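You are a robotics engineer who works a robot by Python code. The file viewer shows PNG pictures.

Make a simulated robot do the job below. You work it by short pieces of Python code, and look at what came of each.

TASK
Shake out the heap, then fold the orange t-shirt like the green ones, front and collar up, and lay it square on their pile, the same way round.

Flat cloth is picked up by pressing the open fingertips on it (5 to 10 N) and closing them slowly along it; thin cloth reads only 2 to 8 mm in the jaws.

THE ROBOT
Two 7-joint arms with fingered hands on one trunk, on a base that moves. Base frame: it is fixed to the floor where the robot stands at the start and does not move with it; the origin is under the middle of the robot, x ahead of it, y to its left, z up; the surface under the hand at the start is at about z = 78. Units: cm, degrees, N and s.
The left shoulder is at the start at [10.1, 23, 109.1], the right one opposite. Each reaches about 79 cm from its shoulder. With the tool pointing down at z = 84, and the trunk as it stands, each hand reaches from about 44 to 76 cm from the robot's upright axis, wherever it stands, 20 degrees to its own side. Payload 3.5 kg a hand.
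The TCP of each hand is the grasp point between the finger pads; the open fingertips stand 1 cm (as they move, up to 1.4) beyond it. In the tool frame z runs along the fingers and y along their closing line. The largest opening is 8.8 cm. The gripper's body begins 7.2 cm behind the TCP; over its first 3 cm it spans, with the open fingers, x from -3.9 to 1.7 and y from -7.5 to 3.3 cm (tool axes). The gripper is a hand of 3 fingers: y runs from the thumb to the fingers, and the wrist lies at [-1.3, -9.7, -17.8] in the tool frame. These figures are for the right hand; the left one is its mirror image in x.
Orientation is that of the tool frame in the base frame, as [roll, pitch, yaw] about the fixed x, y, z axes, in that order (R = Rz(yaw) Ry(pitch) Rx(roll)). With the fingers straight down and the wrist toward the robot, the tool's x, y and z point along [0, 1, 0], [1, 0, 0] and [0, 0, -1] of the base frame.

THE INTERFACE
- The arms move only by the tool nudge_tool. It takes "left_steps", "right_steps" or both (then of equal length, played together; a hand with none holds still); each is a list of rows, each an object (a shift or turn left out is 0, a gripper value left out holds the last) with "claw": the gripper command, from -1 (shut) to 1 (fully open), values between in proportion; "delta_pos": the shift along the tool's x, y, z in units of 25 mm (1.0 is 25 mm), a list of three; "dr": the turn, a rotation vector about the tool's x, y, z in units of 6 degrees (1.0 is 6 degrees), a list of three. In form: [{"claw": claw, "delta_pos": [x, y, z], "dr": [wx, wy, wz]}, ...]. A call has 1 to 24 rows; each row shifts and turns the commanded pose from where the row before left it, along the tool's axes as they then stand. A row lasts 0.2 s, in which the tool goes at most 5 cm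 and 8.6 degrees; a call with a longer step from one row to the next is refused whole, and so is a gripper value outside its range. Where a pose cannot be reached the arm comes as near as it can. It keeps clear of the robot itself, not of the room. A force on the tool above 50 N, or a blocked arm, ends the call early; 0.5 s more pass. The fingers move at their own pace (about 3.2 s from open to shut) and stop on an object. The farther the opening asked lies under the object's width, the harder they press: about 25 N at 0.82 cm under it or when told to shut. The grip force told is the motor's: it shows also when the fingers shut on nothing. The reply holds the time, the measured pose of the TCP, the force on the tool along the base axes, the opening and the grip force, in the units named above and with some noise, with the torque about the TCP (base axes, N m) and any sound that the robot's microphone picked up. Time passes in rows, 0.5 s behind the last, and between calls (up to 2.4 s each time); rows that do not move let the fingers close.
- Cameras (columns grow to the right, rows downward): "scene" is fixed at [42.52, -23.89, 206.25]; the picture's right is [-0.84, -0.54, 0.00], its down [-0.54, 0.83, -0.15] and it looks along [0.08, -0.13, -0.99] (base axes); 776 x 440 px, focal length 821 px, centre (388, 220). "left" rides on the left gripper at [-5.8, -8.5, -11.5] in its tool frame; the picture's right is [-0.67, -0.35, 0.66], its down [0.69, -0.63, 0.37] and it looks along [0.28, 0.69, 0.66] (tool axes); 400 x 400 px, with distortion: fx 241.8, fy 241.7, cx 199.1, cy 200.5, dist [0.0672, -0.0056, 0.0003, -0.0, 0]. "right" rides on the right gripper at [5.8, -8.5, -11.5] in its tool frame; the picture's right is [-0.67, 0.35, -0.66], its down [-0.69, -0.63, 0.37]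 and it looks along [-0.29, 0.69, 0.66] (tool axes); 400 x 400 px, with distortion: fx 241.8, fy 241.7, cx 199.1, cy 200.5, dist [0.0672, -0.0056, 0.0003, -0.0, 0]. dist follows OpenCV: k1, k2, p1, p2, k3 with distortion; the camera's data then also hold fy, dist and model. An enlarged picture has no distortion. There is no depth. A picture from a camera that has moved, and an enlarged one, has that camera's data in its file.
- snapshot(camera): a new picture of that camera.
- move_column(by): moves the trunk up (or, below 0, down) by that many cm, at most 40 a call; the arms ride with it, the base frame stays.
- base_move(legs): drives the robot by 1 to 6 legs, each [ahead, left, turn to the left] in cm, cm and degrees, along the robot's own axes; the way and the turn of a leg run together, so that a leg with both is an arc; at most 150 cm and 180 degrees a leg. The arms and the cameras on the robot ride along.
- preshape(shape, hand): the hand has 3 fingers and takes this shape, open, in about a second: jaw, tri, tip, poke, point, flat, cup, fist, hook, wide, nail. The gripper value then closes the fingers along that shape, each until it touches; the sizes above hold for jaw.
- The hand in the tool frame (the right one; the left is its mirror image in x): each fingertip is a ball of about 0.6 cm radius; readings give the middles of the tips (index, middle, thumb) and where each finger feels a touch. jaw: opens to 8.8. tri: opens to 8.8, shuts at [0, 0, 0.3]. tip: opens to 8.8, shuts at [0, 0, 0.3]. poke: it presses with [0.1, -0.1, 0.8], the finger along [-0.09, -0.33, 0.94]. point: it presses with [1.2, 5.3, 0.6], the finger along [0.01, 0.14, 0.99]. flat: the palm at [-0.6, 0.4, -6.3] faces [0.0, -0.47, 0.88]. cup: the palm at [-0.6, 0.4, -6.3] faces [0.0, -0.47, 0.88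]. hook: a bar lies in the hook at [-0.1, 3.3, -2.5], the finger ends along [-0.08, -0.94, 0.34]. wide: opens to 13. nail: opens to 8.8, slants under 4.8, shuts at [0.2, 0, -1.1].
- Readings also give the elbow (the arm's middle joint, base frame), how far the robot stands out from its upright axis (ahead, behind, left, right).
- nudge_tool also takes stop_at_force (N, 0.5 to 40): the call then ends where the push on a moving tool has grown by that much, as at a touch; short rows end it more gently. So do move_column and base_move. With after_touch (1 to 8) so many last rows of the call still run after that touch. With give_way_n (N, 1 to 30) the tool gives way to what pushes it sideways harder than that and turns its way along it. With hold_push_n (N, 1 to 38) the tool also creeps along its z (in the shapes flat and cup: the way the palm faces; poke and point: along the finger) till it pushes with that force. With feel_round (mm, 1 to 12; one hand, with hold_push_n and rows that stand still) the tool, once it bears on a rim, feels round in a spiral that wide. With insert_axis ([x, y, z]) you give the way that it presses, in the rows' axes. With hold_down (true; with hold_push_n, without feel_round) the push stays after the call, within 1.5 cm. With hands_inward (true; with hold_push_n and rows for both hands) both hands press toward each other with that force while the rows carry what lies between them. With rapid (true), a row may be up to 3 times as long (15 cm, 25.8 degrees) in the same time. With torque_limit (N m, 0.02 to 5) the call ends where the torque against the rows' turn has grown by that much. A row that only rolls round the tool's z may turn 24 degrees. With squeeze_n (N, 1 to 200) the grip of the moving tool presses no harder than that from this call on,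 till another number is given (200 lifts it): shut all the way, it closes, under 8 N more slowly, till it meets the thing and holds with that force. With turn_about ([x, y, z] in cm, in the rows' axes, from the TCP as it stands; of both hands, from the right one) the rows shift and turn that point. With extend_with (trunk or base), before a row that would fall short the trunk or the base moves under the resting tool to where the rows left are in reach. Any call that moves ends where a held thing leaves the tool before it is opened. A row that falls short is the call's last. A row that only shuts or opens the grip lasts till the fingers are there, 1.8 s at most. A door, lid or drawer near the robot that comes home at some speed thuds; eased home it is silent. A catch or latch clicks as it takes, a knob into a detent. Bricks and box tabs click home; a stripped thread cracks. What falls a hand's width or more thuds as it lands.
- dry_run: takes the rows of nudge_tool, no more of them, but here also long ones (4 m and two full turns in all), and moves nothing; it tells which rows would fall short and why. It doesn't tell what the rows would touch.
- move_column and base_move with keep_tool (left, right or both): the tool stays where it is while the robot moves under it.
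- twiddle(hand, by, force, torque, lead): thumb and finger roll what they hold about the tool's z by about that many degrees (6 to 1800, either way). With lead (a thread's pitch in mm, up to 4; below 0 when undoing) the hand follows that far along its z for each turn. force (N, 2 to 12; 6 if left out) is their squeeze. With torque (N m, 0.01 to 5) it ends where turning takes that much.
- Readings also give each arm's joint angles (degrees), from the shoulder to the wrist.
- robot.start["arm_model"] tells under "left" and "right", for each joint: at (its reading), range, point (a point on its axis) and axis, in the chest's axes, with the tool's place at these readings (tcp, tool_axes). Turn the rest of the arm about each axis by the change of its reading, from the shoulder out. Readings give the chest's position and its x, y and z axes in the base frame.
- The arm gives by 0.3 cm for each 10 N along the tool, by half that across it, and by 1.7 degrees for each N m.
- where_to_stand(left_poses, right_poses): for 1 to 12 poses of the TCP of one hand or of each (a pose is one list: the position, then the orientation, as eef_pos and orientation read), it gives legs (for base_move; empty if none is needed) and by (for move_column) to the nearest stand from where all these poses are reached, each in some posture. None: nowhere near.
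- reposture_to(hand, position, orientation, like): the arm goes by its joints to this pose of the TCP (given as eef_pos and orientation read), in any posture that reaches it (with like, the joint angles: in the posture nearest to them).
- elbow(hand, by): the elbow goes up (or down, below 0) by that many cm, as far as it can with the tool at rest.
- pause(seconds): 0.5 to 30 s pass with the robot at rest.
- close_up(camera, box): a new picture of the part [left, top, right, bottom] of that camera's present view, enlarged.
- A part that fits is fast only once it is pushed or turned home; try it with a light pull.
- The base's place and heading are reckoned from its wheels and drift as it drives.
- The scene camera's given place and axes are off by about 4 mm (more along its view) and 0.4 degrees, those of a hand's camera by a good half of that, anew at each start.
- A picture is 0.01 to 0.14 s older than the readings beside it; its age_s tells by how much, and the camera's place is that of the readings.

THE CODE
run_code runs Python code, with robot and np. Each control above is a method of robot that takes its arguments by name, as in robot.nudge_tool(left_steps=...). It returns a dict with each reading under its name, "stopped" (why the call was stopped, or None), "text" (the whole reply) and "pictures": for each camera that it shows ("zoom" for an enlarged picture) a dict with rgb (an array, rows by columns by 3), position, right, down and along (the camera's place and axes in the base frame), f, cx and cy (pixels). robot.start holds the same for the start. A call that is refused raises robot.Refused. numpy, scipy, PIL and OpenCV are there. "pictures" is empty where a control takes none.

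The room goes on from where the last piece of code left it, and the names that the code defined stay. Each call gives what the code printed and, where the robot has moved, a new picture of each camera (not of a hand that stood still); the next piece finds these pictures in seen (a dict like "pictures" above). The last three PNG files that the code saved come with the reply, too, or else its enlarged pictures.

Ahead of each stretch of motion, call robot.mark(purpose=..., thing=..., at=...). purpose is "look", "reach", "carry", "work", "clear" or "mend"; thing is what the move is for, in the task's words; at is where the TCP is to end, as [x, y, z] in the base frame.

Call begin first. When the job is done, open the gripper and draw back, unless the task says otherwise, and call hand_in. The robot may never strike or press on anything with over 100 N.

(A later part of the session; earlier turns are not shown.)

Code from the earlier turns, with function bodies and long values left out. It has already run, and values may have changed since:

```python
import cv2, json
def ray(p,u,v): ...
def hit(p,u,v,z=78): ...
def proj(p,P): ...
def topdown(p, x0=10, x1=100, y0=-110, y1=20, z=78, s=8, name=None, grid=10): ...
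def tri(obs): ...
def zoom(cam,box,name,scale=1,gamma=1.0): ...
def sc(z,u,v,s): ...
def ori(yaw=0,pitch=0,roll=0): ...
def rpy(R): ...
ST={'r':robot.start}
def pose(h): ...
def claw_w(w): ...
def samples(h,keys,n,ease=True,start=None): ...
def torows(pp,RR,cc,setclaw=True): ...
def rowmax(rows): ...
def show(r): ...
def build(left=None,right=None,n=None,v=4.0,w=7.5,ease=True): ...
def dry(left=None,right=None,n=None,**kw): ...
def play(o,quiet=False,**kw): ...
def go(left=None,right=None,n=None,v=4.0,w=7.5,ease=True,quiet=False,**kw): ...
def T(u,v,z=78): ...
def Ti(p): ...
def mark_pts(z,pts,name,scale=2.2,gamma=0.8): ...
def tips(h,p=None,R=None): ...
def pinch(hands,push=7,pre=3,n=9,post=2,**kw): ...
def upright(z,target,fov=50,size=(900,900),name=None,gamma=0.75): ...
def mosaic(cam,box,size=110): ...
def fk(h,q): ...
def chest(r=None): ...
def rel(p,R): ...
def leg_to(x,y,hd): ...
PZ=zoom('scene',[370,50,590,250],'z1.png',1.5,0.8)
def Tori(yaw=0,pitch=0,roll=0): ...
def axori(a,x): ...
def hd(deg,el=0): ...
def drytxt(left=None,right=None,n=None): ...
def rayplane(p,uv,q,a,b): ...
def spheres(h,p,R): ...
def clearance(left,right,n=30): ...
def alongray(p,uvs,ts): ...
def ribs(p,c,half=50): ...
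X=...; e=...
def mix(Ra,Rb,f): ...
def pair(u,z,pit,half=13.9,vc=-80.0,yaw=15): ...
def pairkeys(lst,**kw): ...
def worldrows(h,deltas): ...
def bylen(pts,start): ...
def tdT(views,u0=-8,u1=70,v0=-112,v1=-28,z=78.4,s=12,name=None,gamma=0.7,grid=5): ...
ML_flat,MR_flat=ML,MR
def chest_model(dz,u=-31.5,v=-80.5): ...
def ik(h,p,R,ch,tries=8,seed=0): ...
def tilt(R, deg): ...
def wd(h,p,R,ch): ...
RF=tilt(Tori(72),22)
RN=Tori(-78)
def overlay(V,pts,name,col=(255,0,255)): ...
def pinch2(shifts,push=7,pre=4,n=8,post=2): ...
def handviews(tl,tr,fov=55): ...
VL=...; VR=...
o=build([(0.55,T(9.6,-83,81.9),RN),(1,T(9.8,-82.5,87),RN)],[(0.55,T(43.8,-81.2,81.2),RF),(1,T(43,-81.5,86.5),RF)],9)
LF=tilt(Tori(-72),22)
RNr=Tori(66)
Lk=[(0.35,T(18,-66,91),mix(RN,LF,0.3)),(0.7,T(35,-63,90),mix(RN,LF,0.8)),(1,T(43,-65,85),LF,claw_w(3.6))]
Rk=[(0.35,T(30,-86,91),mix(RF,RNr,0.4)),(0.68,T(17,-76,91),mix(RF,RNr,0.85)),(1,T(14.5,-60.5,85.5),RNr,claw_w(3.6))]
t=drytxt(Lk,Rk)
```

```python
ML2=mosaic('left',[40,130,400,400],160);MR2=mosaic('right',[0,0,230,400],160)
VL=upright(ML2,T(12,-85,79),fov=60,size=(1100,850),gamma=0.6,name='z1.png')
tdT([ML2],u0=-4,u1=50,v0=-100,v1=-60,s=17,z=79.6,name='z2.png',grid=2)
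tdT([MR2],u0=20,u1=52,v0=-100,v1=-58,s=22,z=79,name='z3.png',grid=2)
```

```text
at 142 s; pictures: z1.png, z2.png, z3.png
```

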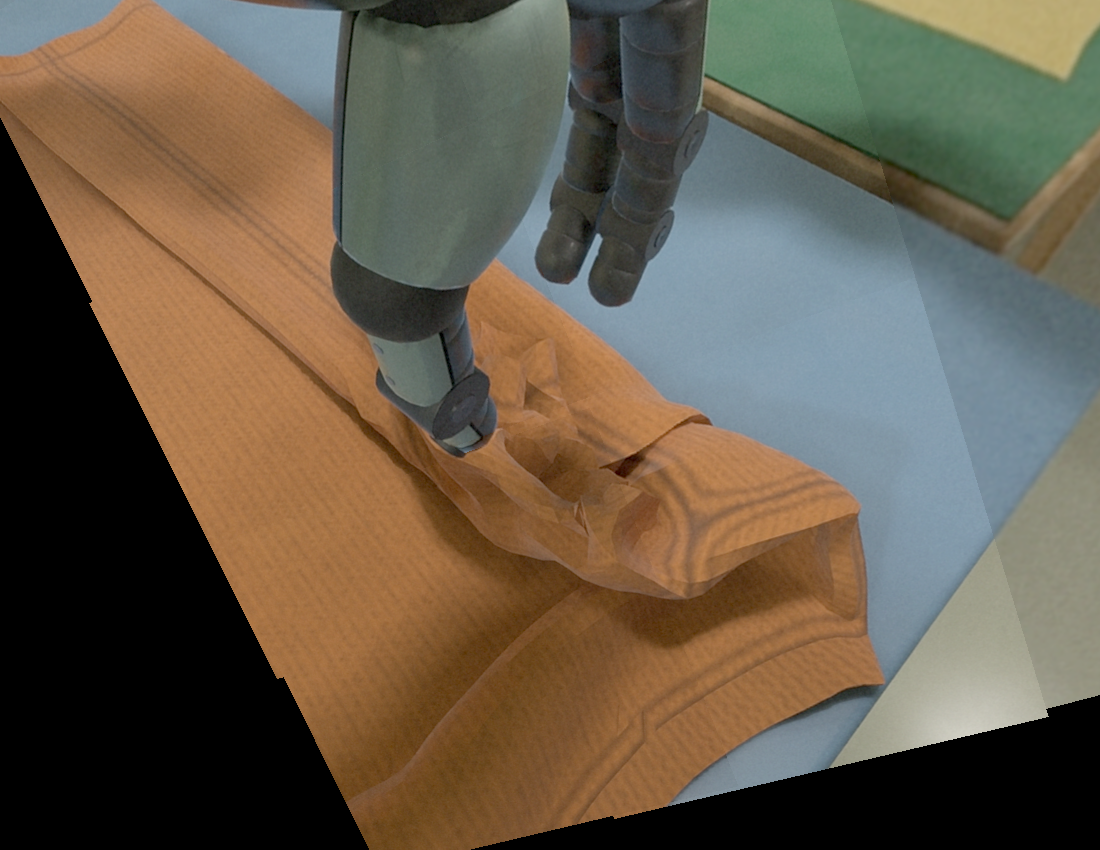

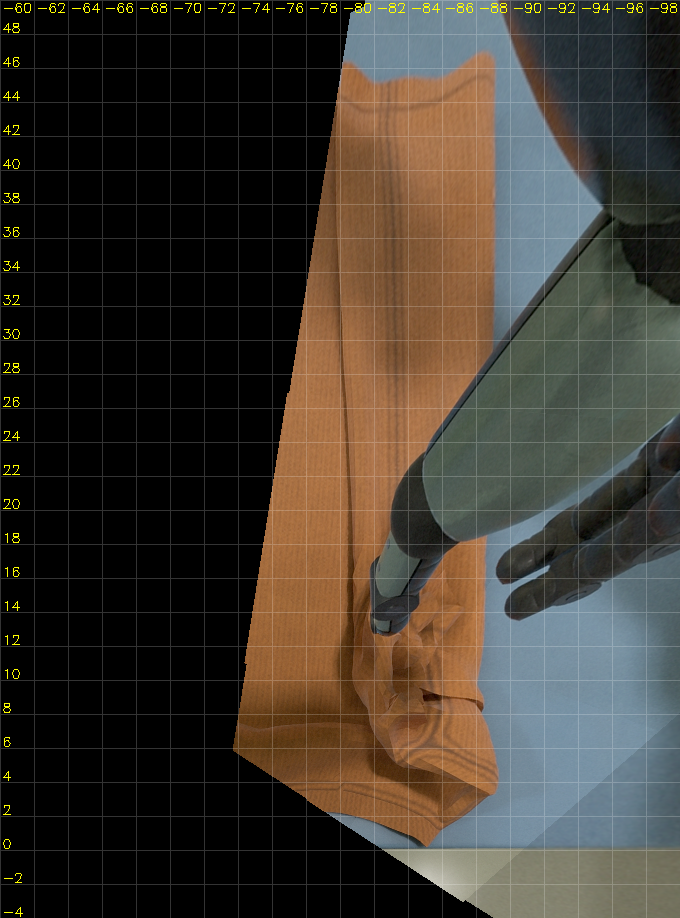

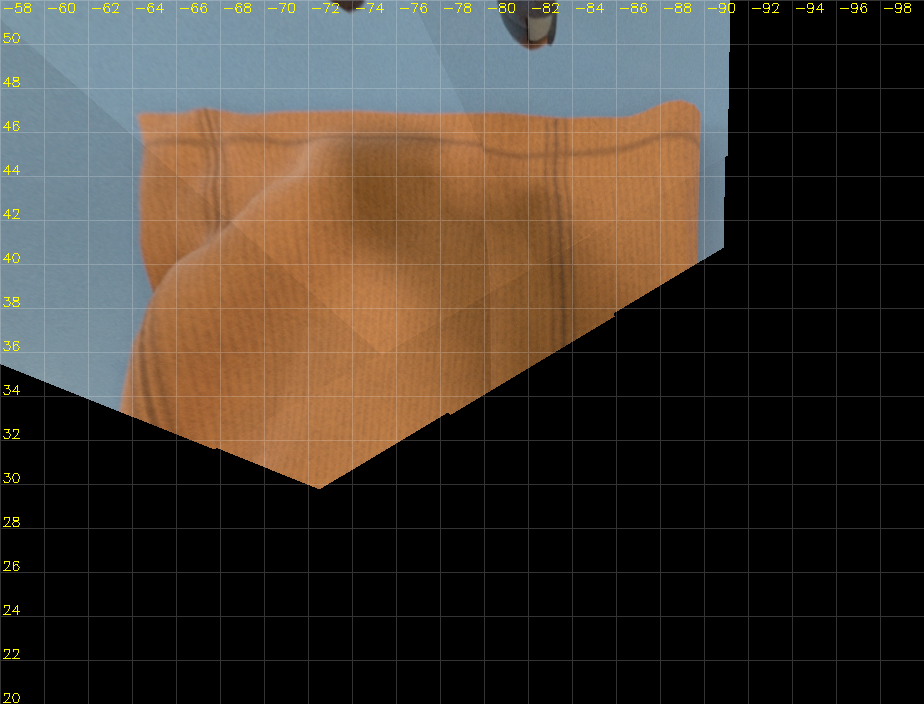

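```python
Rk=[(0.35,T(30,-86,91),mix(RF,RNr,0.4)),(0.68,T(17,-76,91),mix(RF,RNr,0.85)),(1,T(14.3,-59.3,85),RNr,claw_w(3.6))]
robot.mark(purpose='reach',thing='orange t-shirt (left side: sleeve and hem corner)',at=list(T(43.5,-65,79).round(1)))
t=drytxt(Lk,Rk)
if 'every row' in t:
    r=go(Lk,Rk,n=20);print(Ti(r['left_elbow']),Ti(r['right_elbow']))
    ML2=mosaic('left',[130,130,400,400],150);MR2=mosaic('right',[0,130,270,400],150)
    VL=upright(ML2,T(42,-67,79),fov=55,size=(1000,850),gamma=0.6);overlay(VL,[np.r_[t[:2],78.4] for t in tips('left')],'z1.png')
    VR=upright(MR2,T(14,-61,79),fov=55,size=(1000,850),gamma=0.6);overlay(VR,[np.r_[t[:2],78.4] for t in tips('right')],'z2.png')
    tdT([ML2],u0=25,u1=55,v0=-88,v1=-56,s=28,z=78.6,name='z3.png',grid=2)
```

```text
19 every row is in reach
left [63.67, -82.89, 84.9] [179.9, -21.7, 9.5] F [-1.9, 2.3, 1.5] w 3.55 g 0.0 elb [34.0, -59.4, 91.7] q [84.7, 42.7, -28.1, 69.7, 96.4, -87.6, -22.2]
right [35.98, -73.23, 84.99] [179.8, 0.2, 148.2] F [-0.6, -1.0, 0.7] w 3.55 g 0.0 elb [28.8, -109.9, 96.0] q [105.5, 12.9, -59.5, 92.2, 88.4, -87.4, 58.3]
t 146.9 stopped None base [-11.66, -87.92, -8.0] chest [-3.54, -88.96, 98.71] trunk [-8.2, 37.2]
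  | left joints allow a turn about the tool's z of: [40.0, -50.0] | right joints allow a turn about the tool's z of: [60.0, -70.0]
[ 10.28281282 -46.00243212  91.7       ] [ 12.35644394 -96.72708149  96.        ]
at 147 s; pictures: scene, right, left, z1.png, z2.png, z3.png
```

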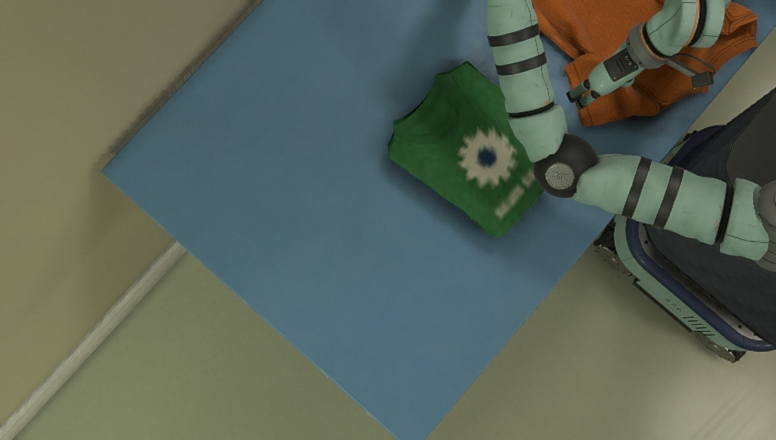

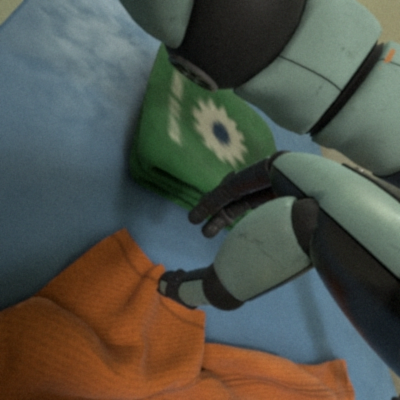

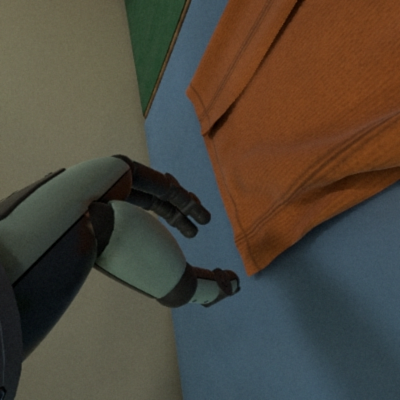

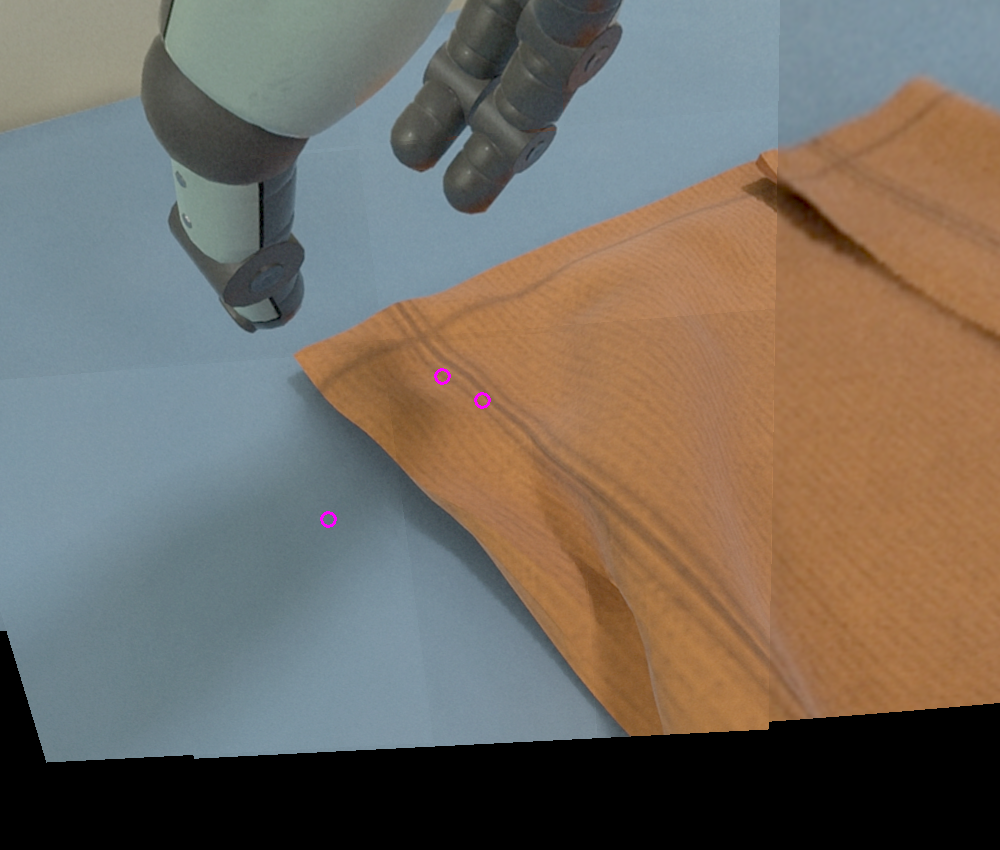

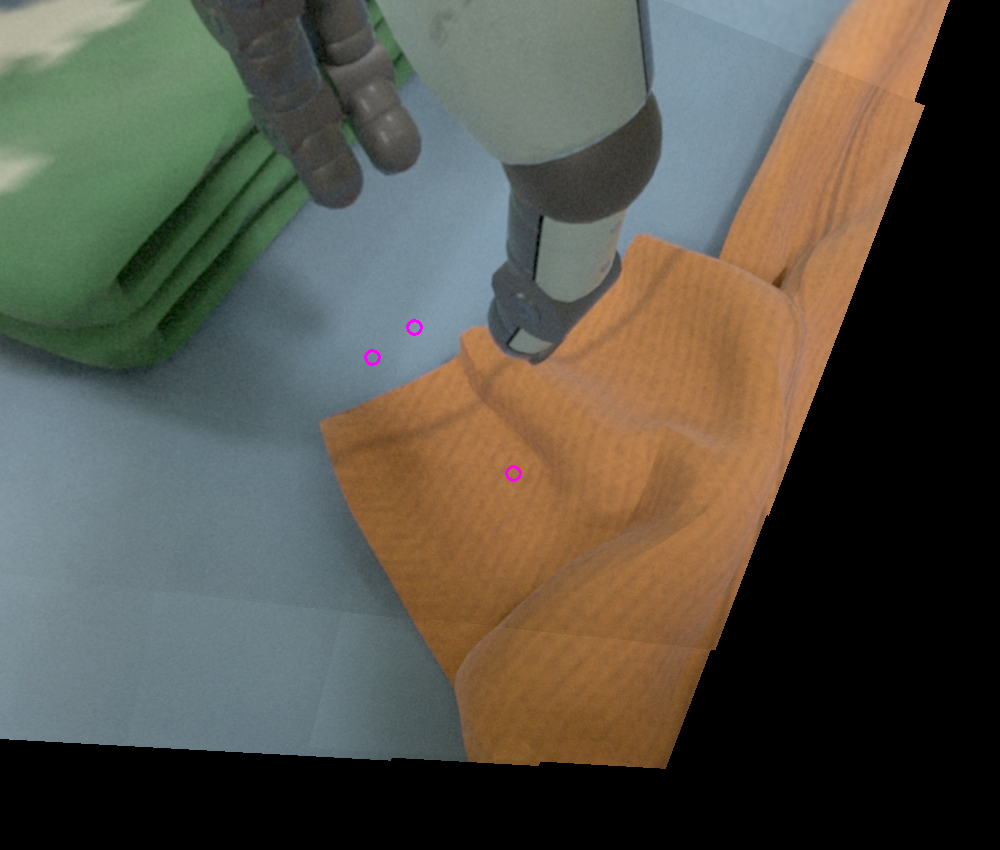

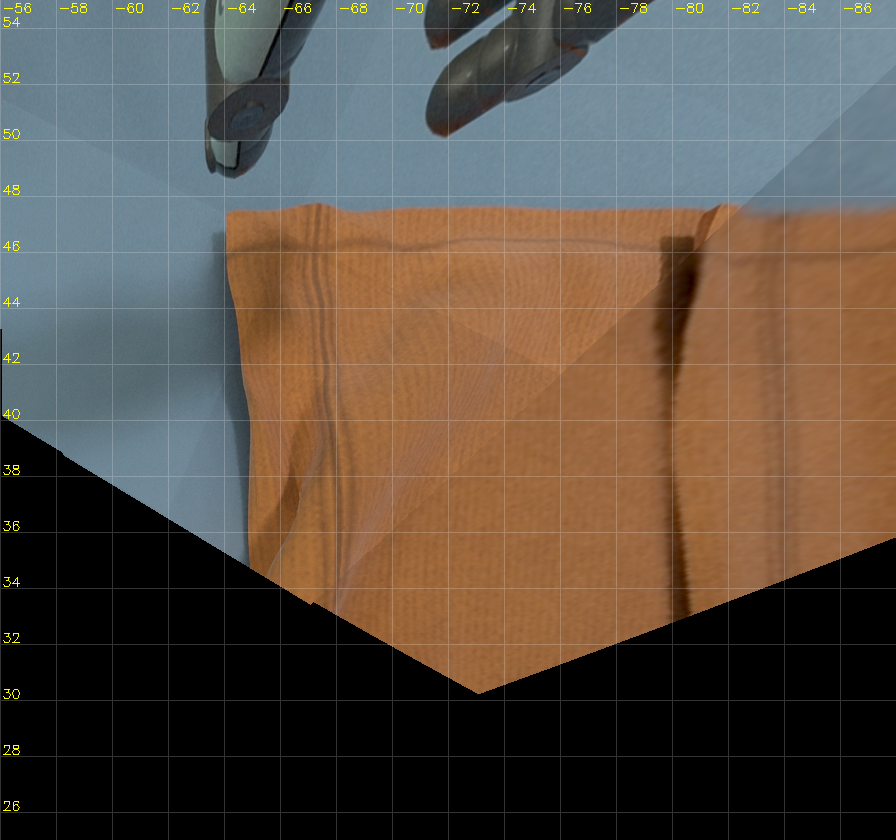

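```python
ZP=zoom('right',[160,70,290,200],'z1.png',2,0.7)
g=ZP['rgb'].astype(int);m=(g[...,2]>g[...,1]+8)&(g[...,2]>g[...,0]+20)&(g.sum(-1)<230)
n_,lab,stats,cen=cv2.connectedComponentsWithStats(m.astype(np.uint8))
print([(c.round(0).tolist(),s[4]) for c,s in zip(cen,stats) if s[4]>150])
c=[c for c,s in zip(cen[1:],stats[1:]) if s[4]>150 and abs(c[0]-185)<30 and abs(c[1]-188)<30][0]
X,e=tri([(ZP,*c),(PZ,604/1.5,355/1.5)]);print(Ti(X),e)
print(tri([(PZ,604/1.5,355/1.5),(seen['right'],220,131),(ML_flat,199,384)]))
```

```text
[([200.0, 200.0], np.int32(159983))]
Traceback (most recent call last):
  File "code62", line 6, in <module>
    c=[c for c,s in zip(cen[1:],stats[1:]) if s[4]>150 and abs(c[0]-185)<30 and abs(c[1]-188)<30][0]
      ~~~~~~~~~~~~~~~~~~~~~~~~~~~~~~~~~~~~~~~~~~~~~~~~~~~~~~~~~~~~~~~~~~~~~~~~~~~~~~~~~~~~~~~~~~~^^^
IndexError: list index out of range
at 147 s; pictures: z1.png
```

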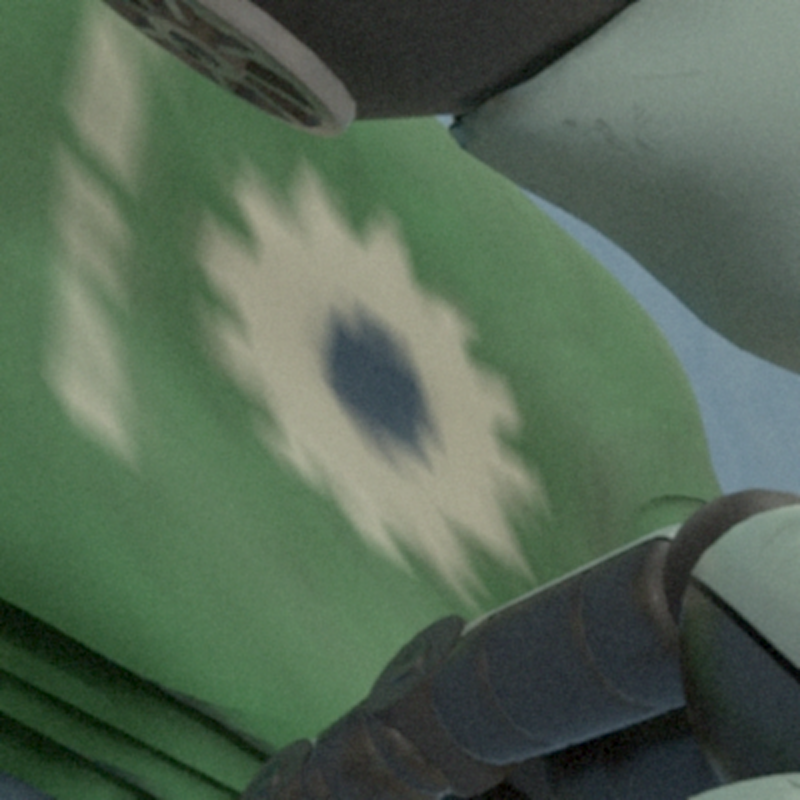

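```python
X,e=tri([(ZP,378/2,385/2),(PZ,604/1.5,355/1.5)]);print(Ti(X),e)
X,e=tri([(ZP,378/2,385/2),(ML_flat,199,384)]);print(Ti(X),e)
print(Ti(hit(seen['right'],186,88,87)),Ti(ST['r']['left_elbow']))
hub=tri([(seen['right'],190,72),(seen['scene'],562,165)]);print(Ti(hub[0]),hub[1])
```

```text
[ 21.01498691 -41.42224623  81.00849478] [array([-0.1, -0.1]), array([-0., -0.])]
[ 20.60244977 -41.98896367  81.38857353] [array([-0.6, -0.7]), array([-0.1, -0.3])]
[ 11.26445537 -48.70767642  87.        ] [ 10.28281282 -46.00243212  91.7       ]
[ 11.50648391 -46.41867749  86.93287412] [array([0.1, 0.2]), array([0.1, 0.1])]
at 147 s; pictures: none, as the robot has not moved
```

```python
r=go([(1,T(43.6,-65.1,79.8),LF)],[(1,T(13.8,-59.2,79.7),RNr)],n=6,quiet=True);print(Ti(r['left_elbow']),r['stopped'])
if not r['stopped'] and r['left_elbow'][2]>87.5:
    r=pinch2({'left':0.8,'right':-0.6})
    robot.mark(purpose='work',thing='orange t-shirt (fold the left side in)',at=list(T(44,-76,81).round(1)))
    pl=Ti(r['left_eef_pos']);pr=Ti(r['right_eef_pos'])
    r=go([(1,T(pl[0],-66.8,82.3),LF)],[(1,T(pr[0],-61.5,84.3),RNr)],n=5)
    VL,VR=handviews((42,-68,80),(14,-63,81))
```

```text
[  9.74616676 -46.48410732  89.1       ] None
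left [64.81, -83.82, 79.21] [179.9, -22.2, 10.1] F [0.9, 0.4, 6.6] w 0.39 g 25.4 elb [33.6, -60.8, 89.1] q [81.1, 38.4, -28.7, 64.7, 90.2, -79.9, -29.0]
right [35.17, -73.41, 78.89] [179.9, 0.1, 147.7] F [0.6, 1.9, 8.7] w 0.51 g 25.3 elb [28.2, -110.5, 92.0] q [98.5, 12.1, -64.1, 94.0, 79.7, -83.2, 58.4]
t 152.4 stopped None base [-11.66, -87.92, -8.0] chest [-3.74, -88.96, 98.75] trunk [-8.2, 37.2]
  | left joints allow a turn about the tool's z of: [40.0, -50.0] | right joints allow a turn about the tool's z of: [50.0, -80.0]
left [ 44.3 -65.8  79.2] [[-0.59, 0.67, 0.2], [0.98, 0.2, 0.04], [-0.08, -0.41, 0.09]] [ 10. -47.  89.]
right [ 13.4 -59.7  78.9] [[0.6, 0.6, 0.23], [-1.01, 0.57, 0.22], [-0.1, -0.19, -0.04]] [ 12. -97.  92.]
left [64.69, -84.79, 81.99] [-179.9, -22.1, 10.1] F [0.4, 1.6, 0.3] w 0.23 g 25.4 elb [34.2, -61.3, 90.6] q [84.3, 38.7, -29.2, 65.4, 91.5, -83.2, -25.2]
right [34.99, -75.22, 83.93] [-179.9, 0.1, 147.7] F [1.4, 0.9, 0.6] w 0.12 g 24.4 elb [28.9, -112.0, 95.4] q [103.6, 16.4, -60.7, 98.2, 88.0, -87.8, 61.3]
t 154.0 stopped None base [-11.66, -87.92, -8.0] chest [-3.54, -88.96, 98.71] trunk [-8.2, 37.2]
  | left joints allow a turn about the tool's z of: [40.0, -60.0] | right joints allow a turn about the tool's z of: [60.0, -90.0]
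at 154 s; pictures: scene, right, left, z1.png, z2.png
```

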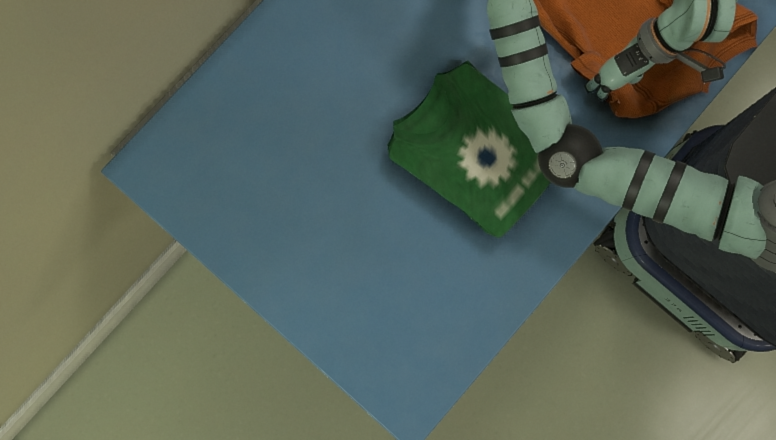

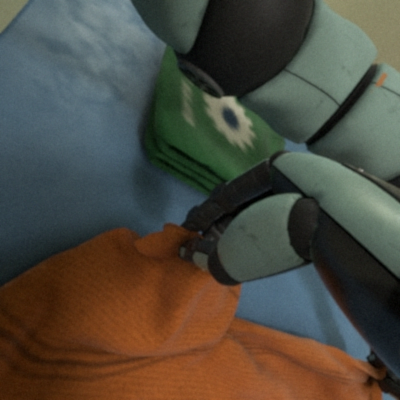

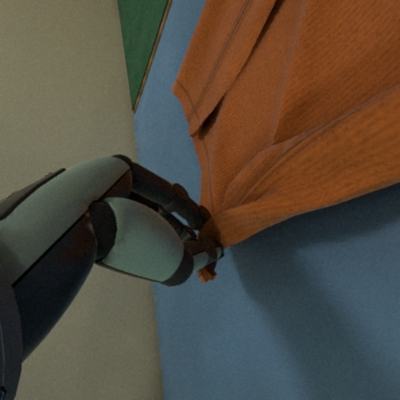

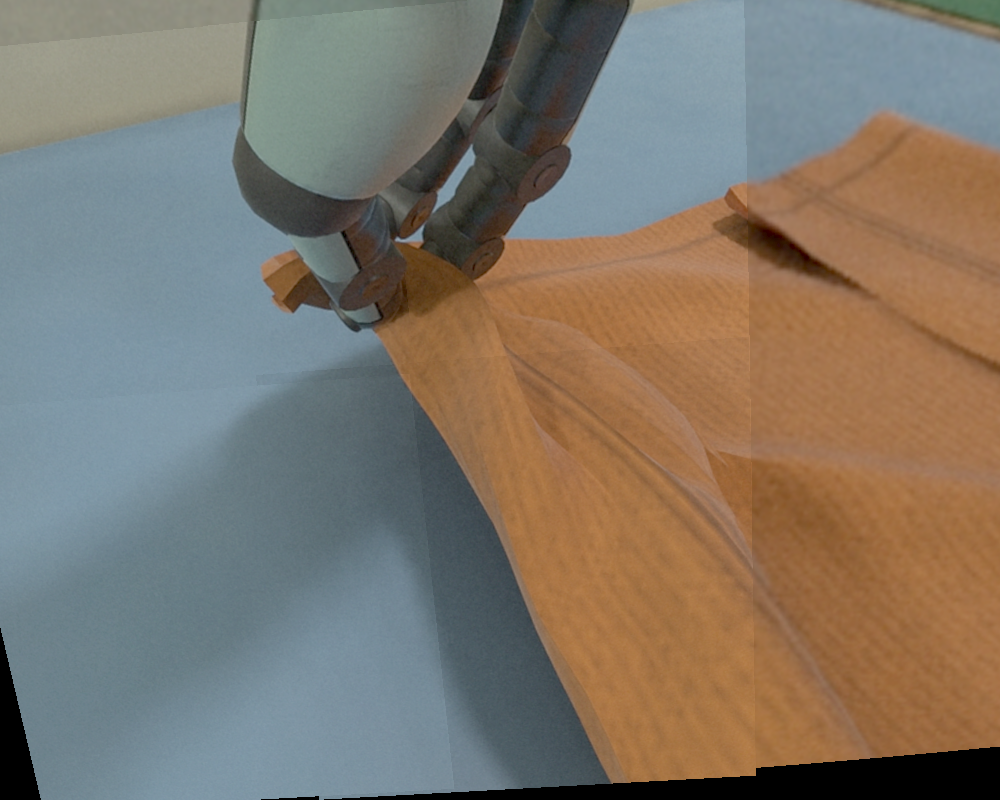

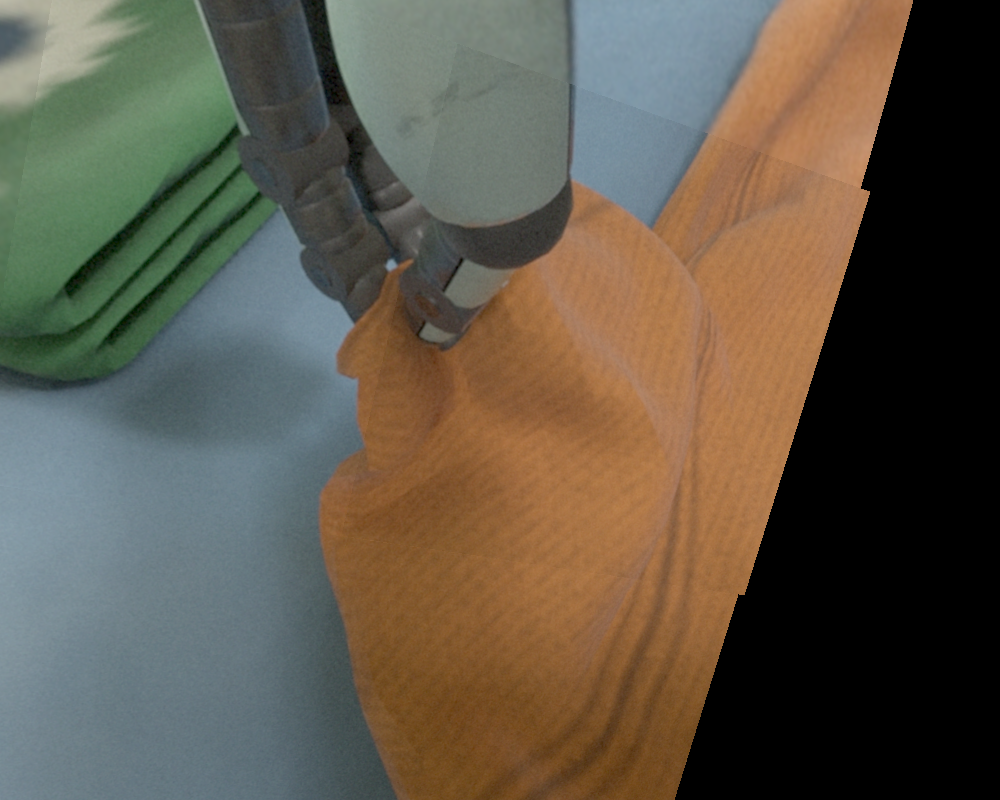

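```python
Lk=[(0.25,T(44.4,-68.7,83.5),LF),(0.5,T(44.5,-71,83.9),LF),(0.75,T(44.5,-73.4,82.9),LF),(1,T(44.5,-75.2,81.3),LF)]
Rk=[(0.25,T(13.2,-65.5,87.6),Tori(70)),(0.5,T(13,-70.5,88.4),Tori(76)),(0.75,T(12.9,-76,86.4),Tori(82)),(1,T(12.8,-79.8,83),Tori(88))]
t=drytxt(Lk,Rk)
if 'every row' in t:
    r=go(Lk,Rk,n=13);print(Ti(r['left_elbow']),Ti(r['right_elbow']))
    ML2=mosaic('left',[130,0,400,400],160);MR2=mosaic('right',[0,100,340,400],160)
    VL=upright(ML2,T(40,-74,79),fov=70,size=(1100,850),gamma=0.6,name='z1.png');VR=upright(MR2,T(14,-73,79),fov=70,size=(1100,850),gamma=0.6,name='z2.png')
    MS=mosaic('scene',[500,0,776,150],200);tdT([MS],u0=-3,u1=42,v0=-100,v1=-50,s=18,z=79.3,name='z3.png',grid=2)
```

```text
8 every row is in reach
left [63.57, -93.23, 81.22] [-179.9, -22.0, 9.6] F [-1.2, 2.8, 0.4] w 0.23 g 25.2 elb [34.7, -66.8, 91.0] q [88.9, 29.3, -33.6, 60.5, 84.7, -79.2, -21.1]
right [31.68, -93.25, 82.94] [179.8, -0.3, 169.7] F [0.2, 0.0, -1.0] w 0.08 g 25.2 elb [23.4, -128.9, 91.2] q [83.8, 45.3, -46.5, 121.4, 109.5, -87.6, 26.2]
t 157.8 stopped None base [-11.66, -87.92, -8.0] chest [-3.58, -89.06, 98.78] trunk [-8.2, 37.2]
  | left joints allow a turn about the tool's z of: [30.0, -130.0] | right joints allow a turn about the tool's z of: [100.0, -80.0]
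[ 12.03363201 -53.22632526  91.        ] [   9.72843549 -116.30394466   91.2       ]
at 158 s; pictures: scene, right, left, z1.png, z2.png, z3.png
```

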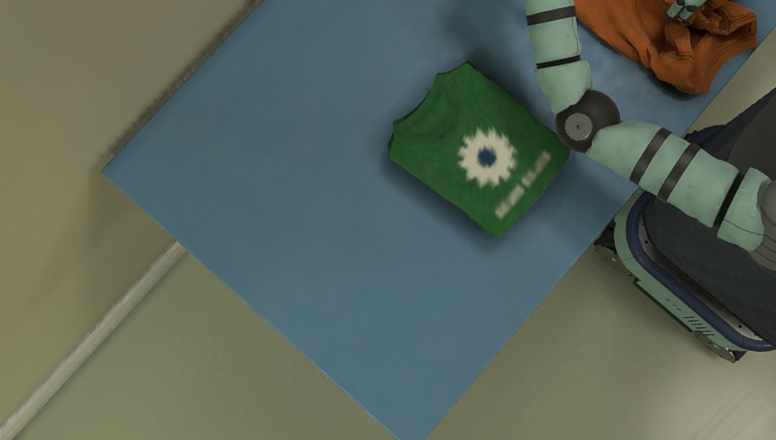

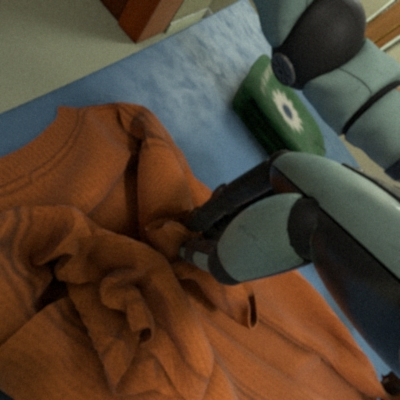

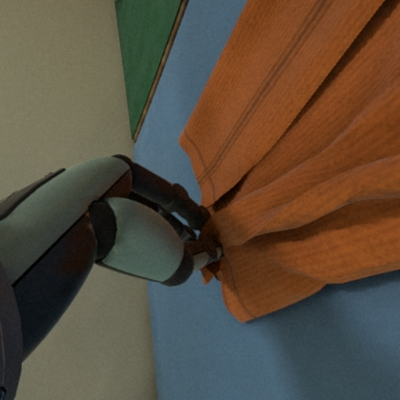

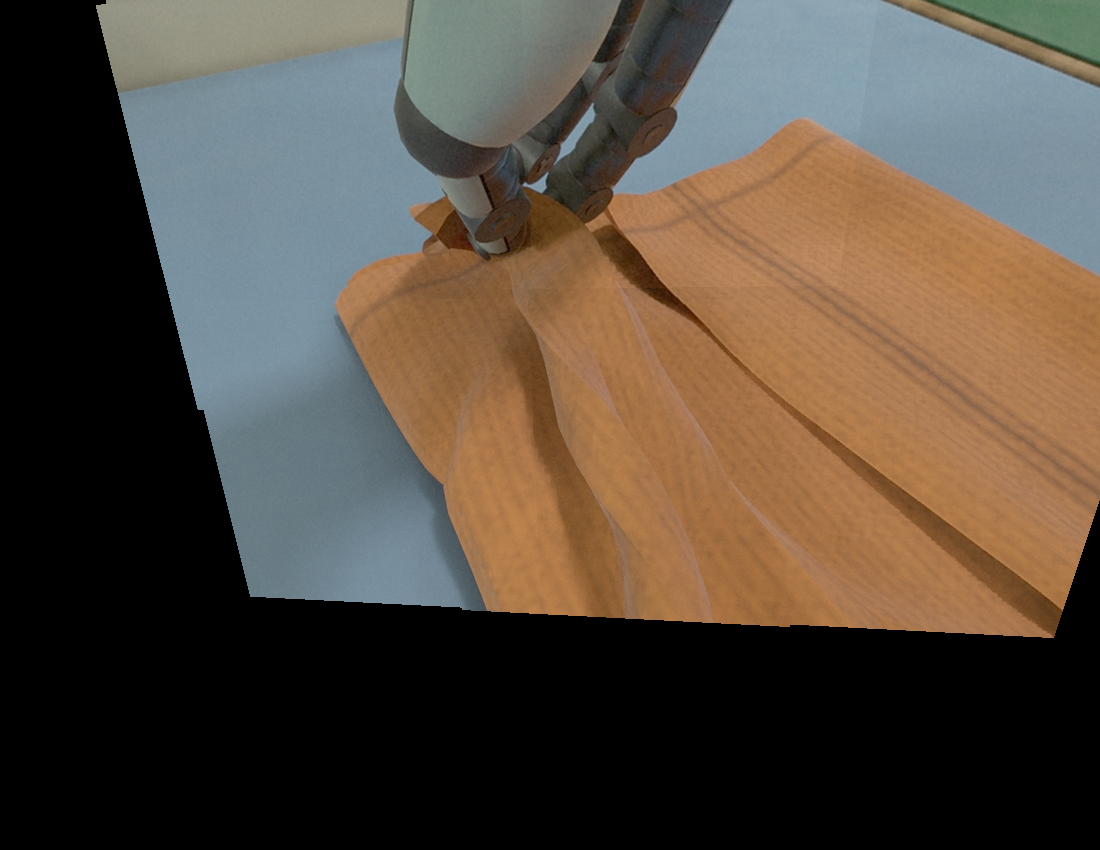

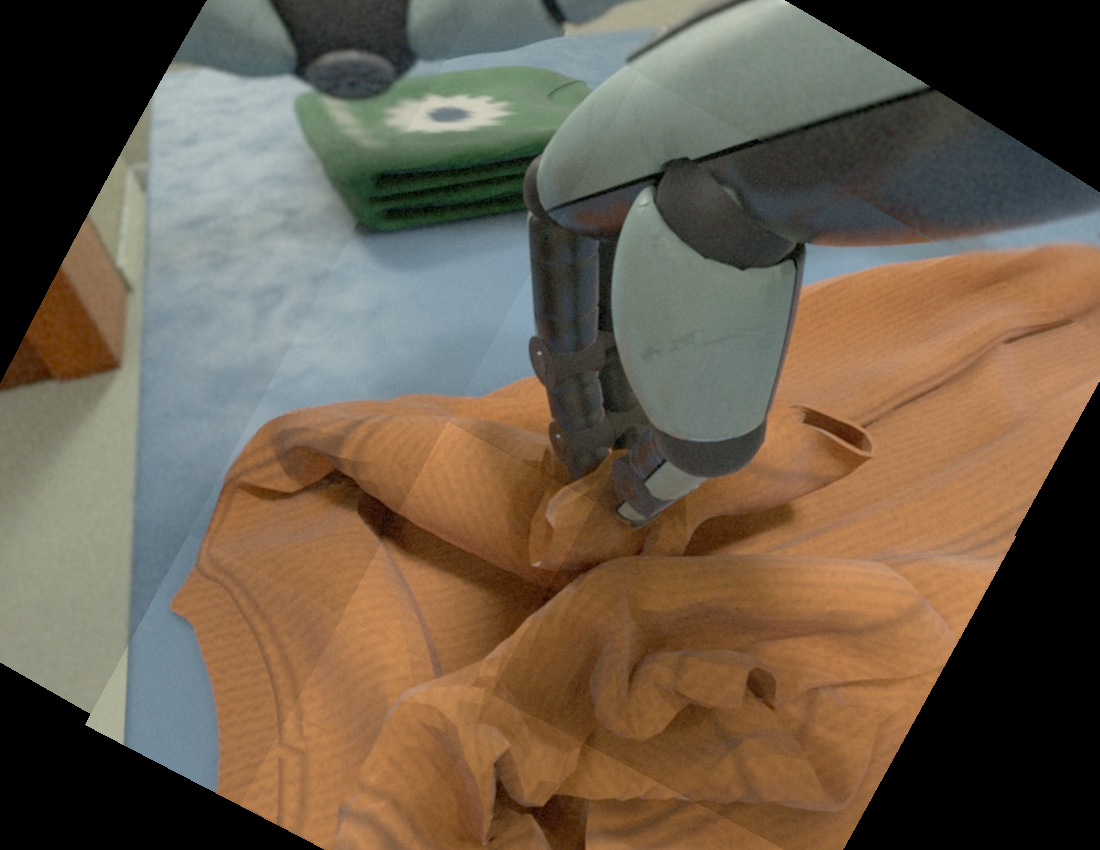

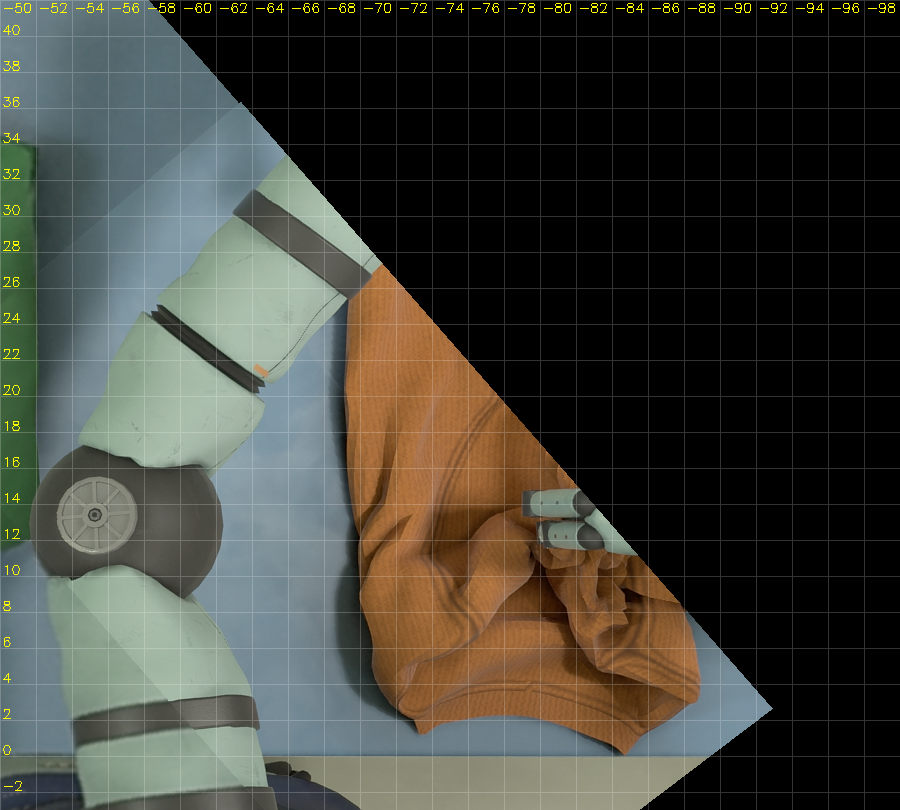

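```python
for uv in [(337,305),(400,425),(443,487),(487,610),(805,120),(1095,272)]: print(uv,Ti(hit(VL,*uv,79.1)).round(1))
```

```text
(337, 305) [ 46.1 -70.9  79.1]
(400, 425) [ 41.5 -71.   79.1]
(443, 487) [ 39.5 -71.3  79.1]
(487, 610) [ 36.8 -71.   79.1]
(805, 120) [ 48.  -88.8  79.1]
(1095, 272) [ 37.6 -89.7  79.1]
at 158 s; pictures: none, as the robot has not moved
```

```python
RNe=Tori(88)
r=go([(1,T(44.2,-75.7,80.2),LF)],[(1,T(12.9,-80.2,81.6),RNe)],n=4,quiet=True)
robot.mark(purpose='clear',thing='orange t-shirt (left flap)',at=list(T(43,-76,88).round(1)))
o=build([(0.55,T(44.2,-76,80.9),LF),(1,T(42,-75.5,88),LF)],[(0.55,T(12.9,-80.6,82.4),RNe),(1,T(12.5,-82,89),RNe)],9)
for h in o:
    for x in o[h]: x['claw']=round(claw_w(3.8),3)
r=play(o)
ML2=mosaic('left',[130,0,400,400],160);MR2=mosaic('right',[0,100,340,400],160)
VL=upright(ML2,T(38,-76,79),fov=70,size=(1100,850),gamma=0.6,name='z1.png');VR=upright(MR2,T(12,-77,79),fov=70,size=(1100,850),gamma=0.6,name='z2.png')
MS=mosaic('scene',[500,0,776,150],200);tdT([MS],u0=-3,u1=42,v0=-100,v1=-50,s=18,z=79.3,name='z3.png',grid=2)
```

```text
left [61.14, -93.02, 87.99] [-180.0, -22.0, 9.6] F [-1.3, 1.5, -0.4] w 3.86 g 0.1 elb [35.3, -65.5, 93.6] q [92.7, 33.4, -32.9, 69.1, 90.1, -88.9, -10.2]
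right [31.07, -95.37, 89.03] [179.8, 0.3, 169.8] F [0.0, 0.3, -0.1] w 3.9 g 0.0 elb [23.2, -130.6, 95.7] q [90.5, 51.0, -42.3, 122.5, 120.8, -90.5, 28.3]
t 162.3 stopped None base [-11.66, -87.92, -8.0] chest [-3.6, -89.08, 98.78] trunk [-8.2, 37.2]
  | left joints allow a turn about the tool's z of: [40.0, -150.0] | right joints allow a turn about the tool's z of: [140.0, -60.0]
at 162 s; pictures: scene, right, left, z1.png, z2.png, z3.png
```

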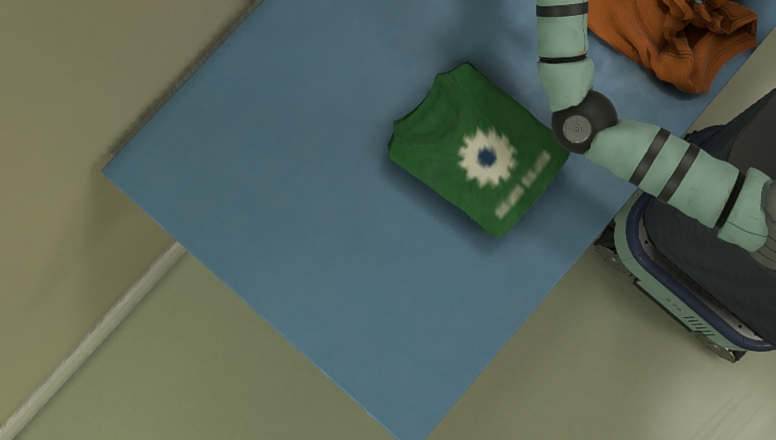

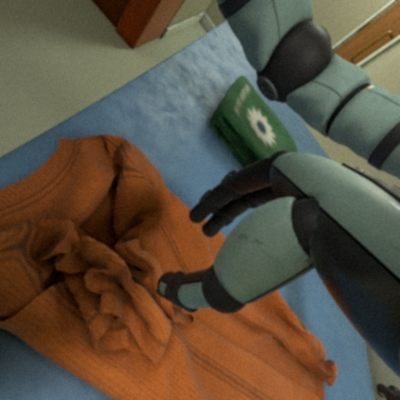

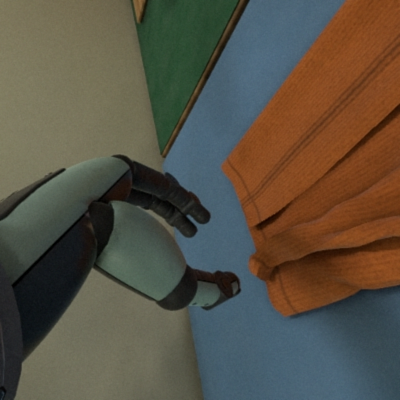

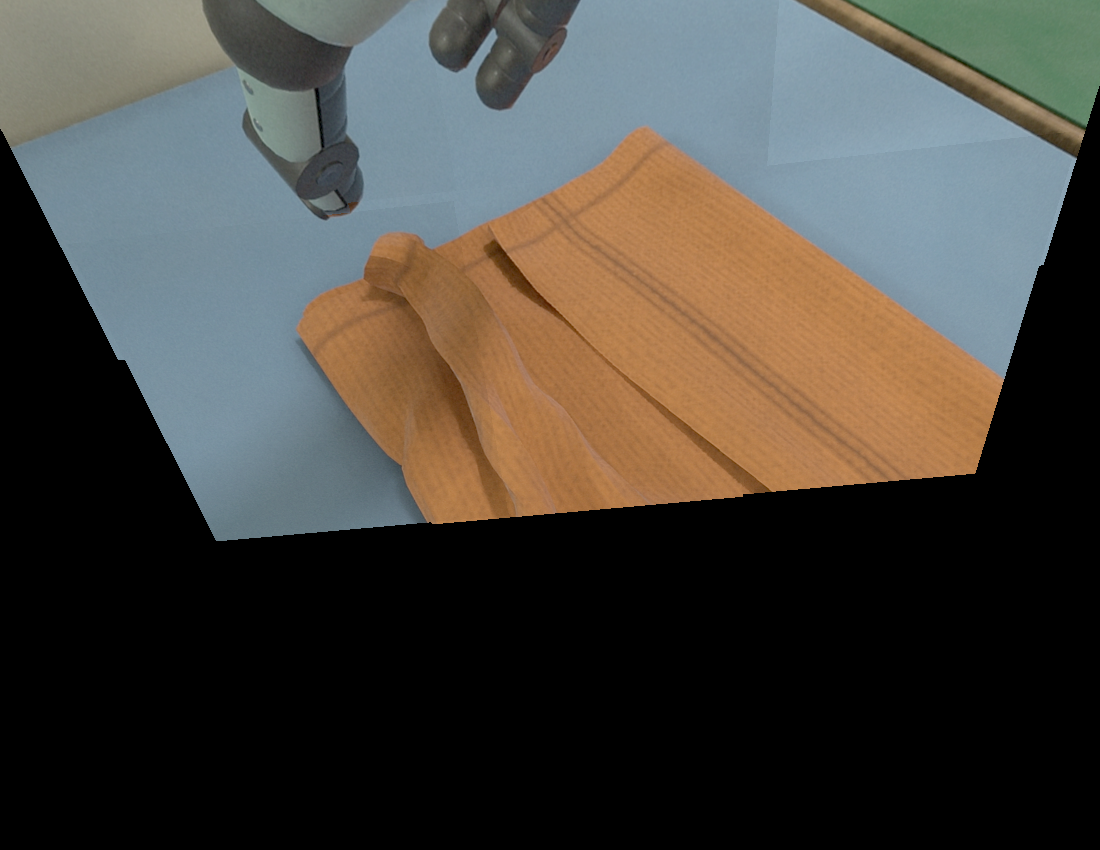

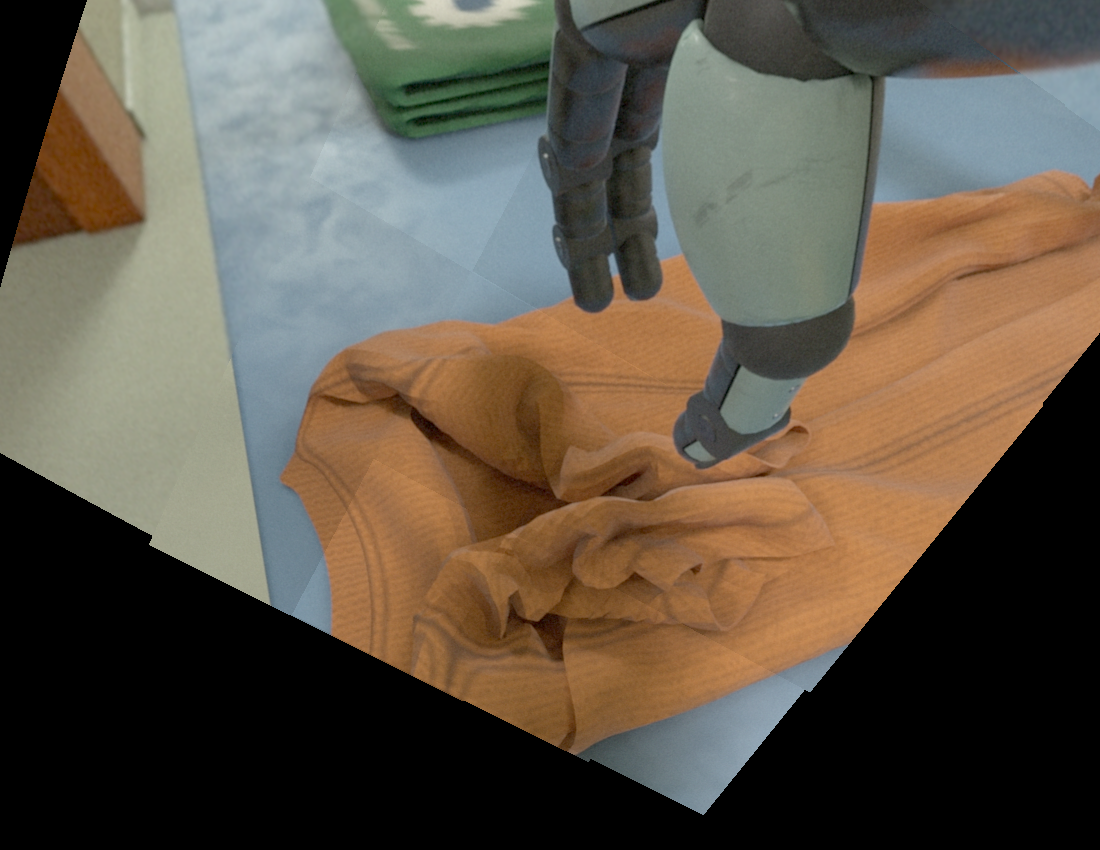

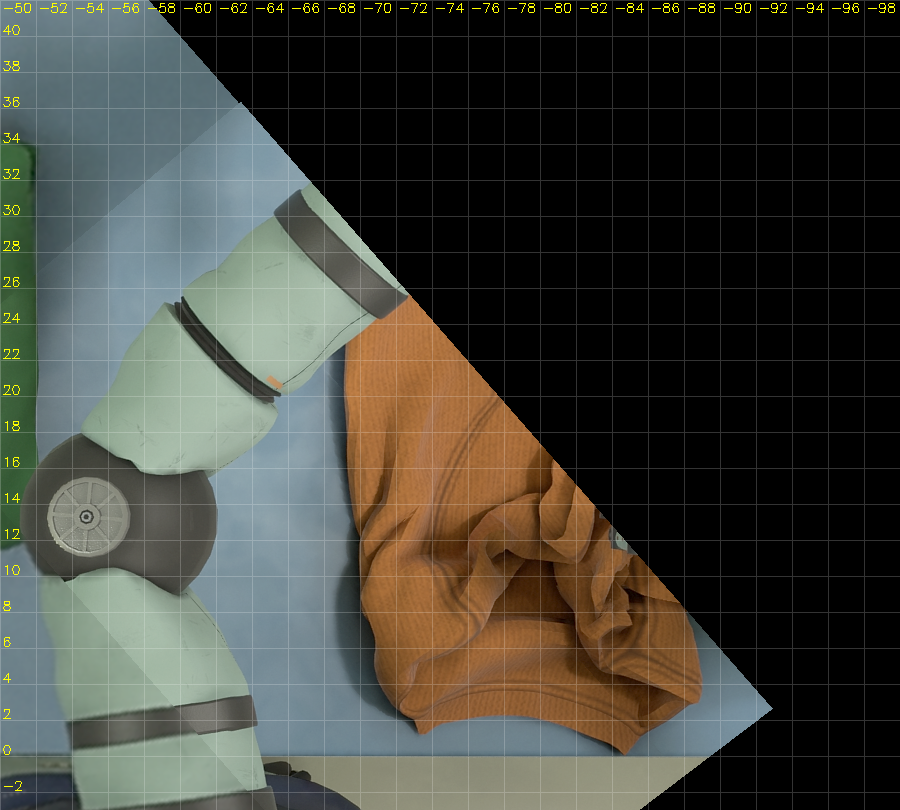

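```python
robot.mark(purpose='reach',thing='orange t-shirt (both shoulder corners of the strip)',at=list(T(4.2,-71.9,79).round(1)))
r=robot.move_column(by=6);ST['r']=r
RLc=Tori(-25);RRc=Tori(25)
Lk=[(0.55,T(20,-70,94),mix(pose('left')[1],RLc,0.6),claw_w(5)),(1,T(4.4,-71.9,86),RLc,claw_w(5))]
Rk=[(0.55,T(7,-88,93),mix(pose('right')[1],RRc,0.6),claw_w(5)),(1,T(4.3,-87.4,86),RRc,claw_w(5))]
print(clearance(Lk,Rk,12));t=drytxt(Lk,Rk)
t2=drytxt([(0.4,)+Lk[0][1:],(0.8,)+Lk[1][1:],(1,T(4.4,-71.9,79))],[(0.4,)+Rk[0][1:],(0.8,)+Rk[1][1:],(1,T(4.3,-87.4,79))])
if 'every row' in t and 'every row' in t2:
    r=go(Lk,Rk,n=16);print(Ti(r['left_elbow']),Ti(r['right_elbow']))
    ML2=mosaic('left',[130,130,400,400],150);MR2=mosaic('right',[0,130,270,400],150)
    VL=upright(ML2,T(6,-74,79),fov=55,size=(1000,850),gamma=0.6);overlay(VL,[np.r_[t[:2],78.4] for t in tips('left')],'z1.png')
    VR=upright(MR2,T(6,-85,79),fov=55,size=(1000,850),gamma=0.6);overlay(VR,[np.r_[t[:2],78.4] for t in tips('right')],'z2.png')
```

```text
[14.6 14.2 13.8 13.6 13.6 13.7 13.4 12.7 11.2  9.9  8.7  7.5  6.6]
13 left hand would fall short: row 11, 12, 13 (row 11: joint 4 at its end (1 is at the shoulder); short by 3.3 cm and 4.0 degrees; the last pose is in reach with the trunk moved by 10.0 cm; with extend_with the robot looks for a place from which the rows are in reach)
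18 left hand would fall short: row 11, 12, 13, 14 (row 11: joint 4 at its end (1 is at the shoulder); short by 1.6 cm and 1.0 degrees; the last pose is in reach with the trunk moved by 5.0 cm; with extend_with the robot looks for a place from which the rows are in reach)
at 164 s; pictures: scene, right, left
```

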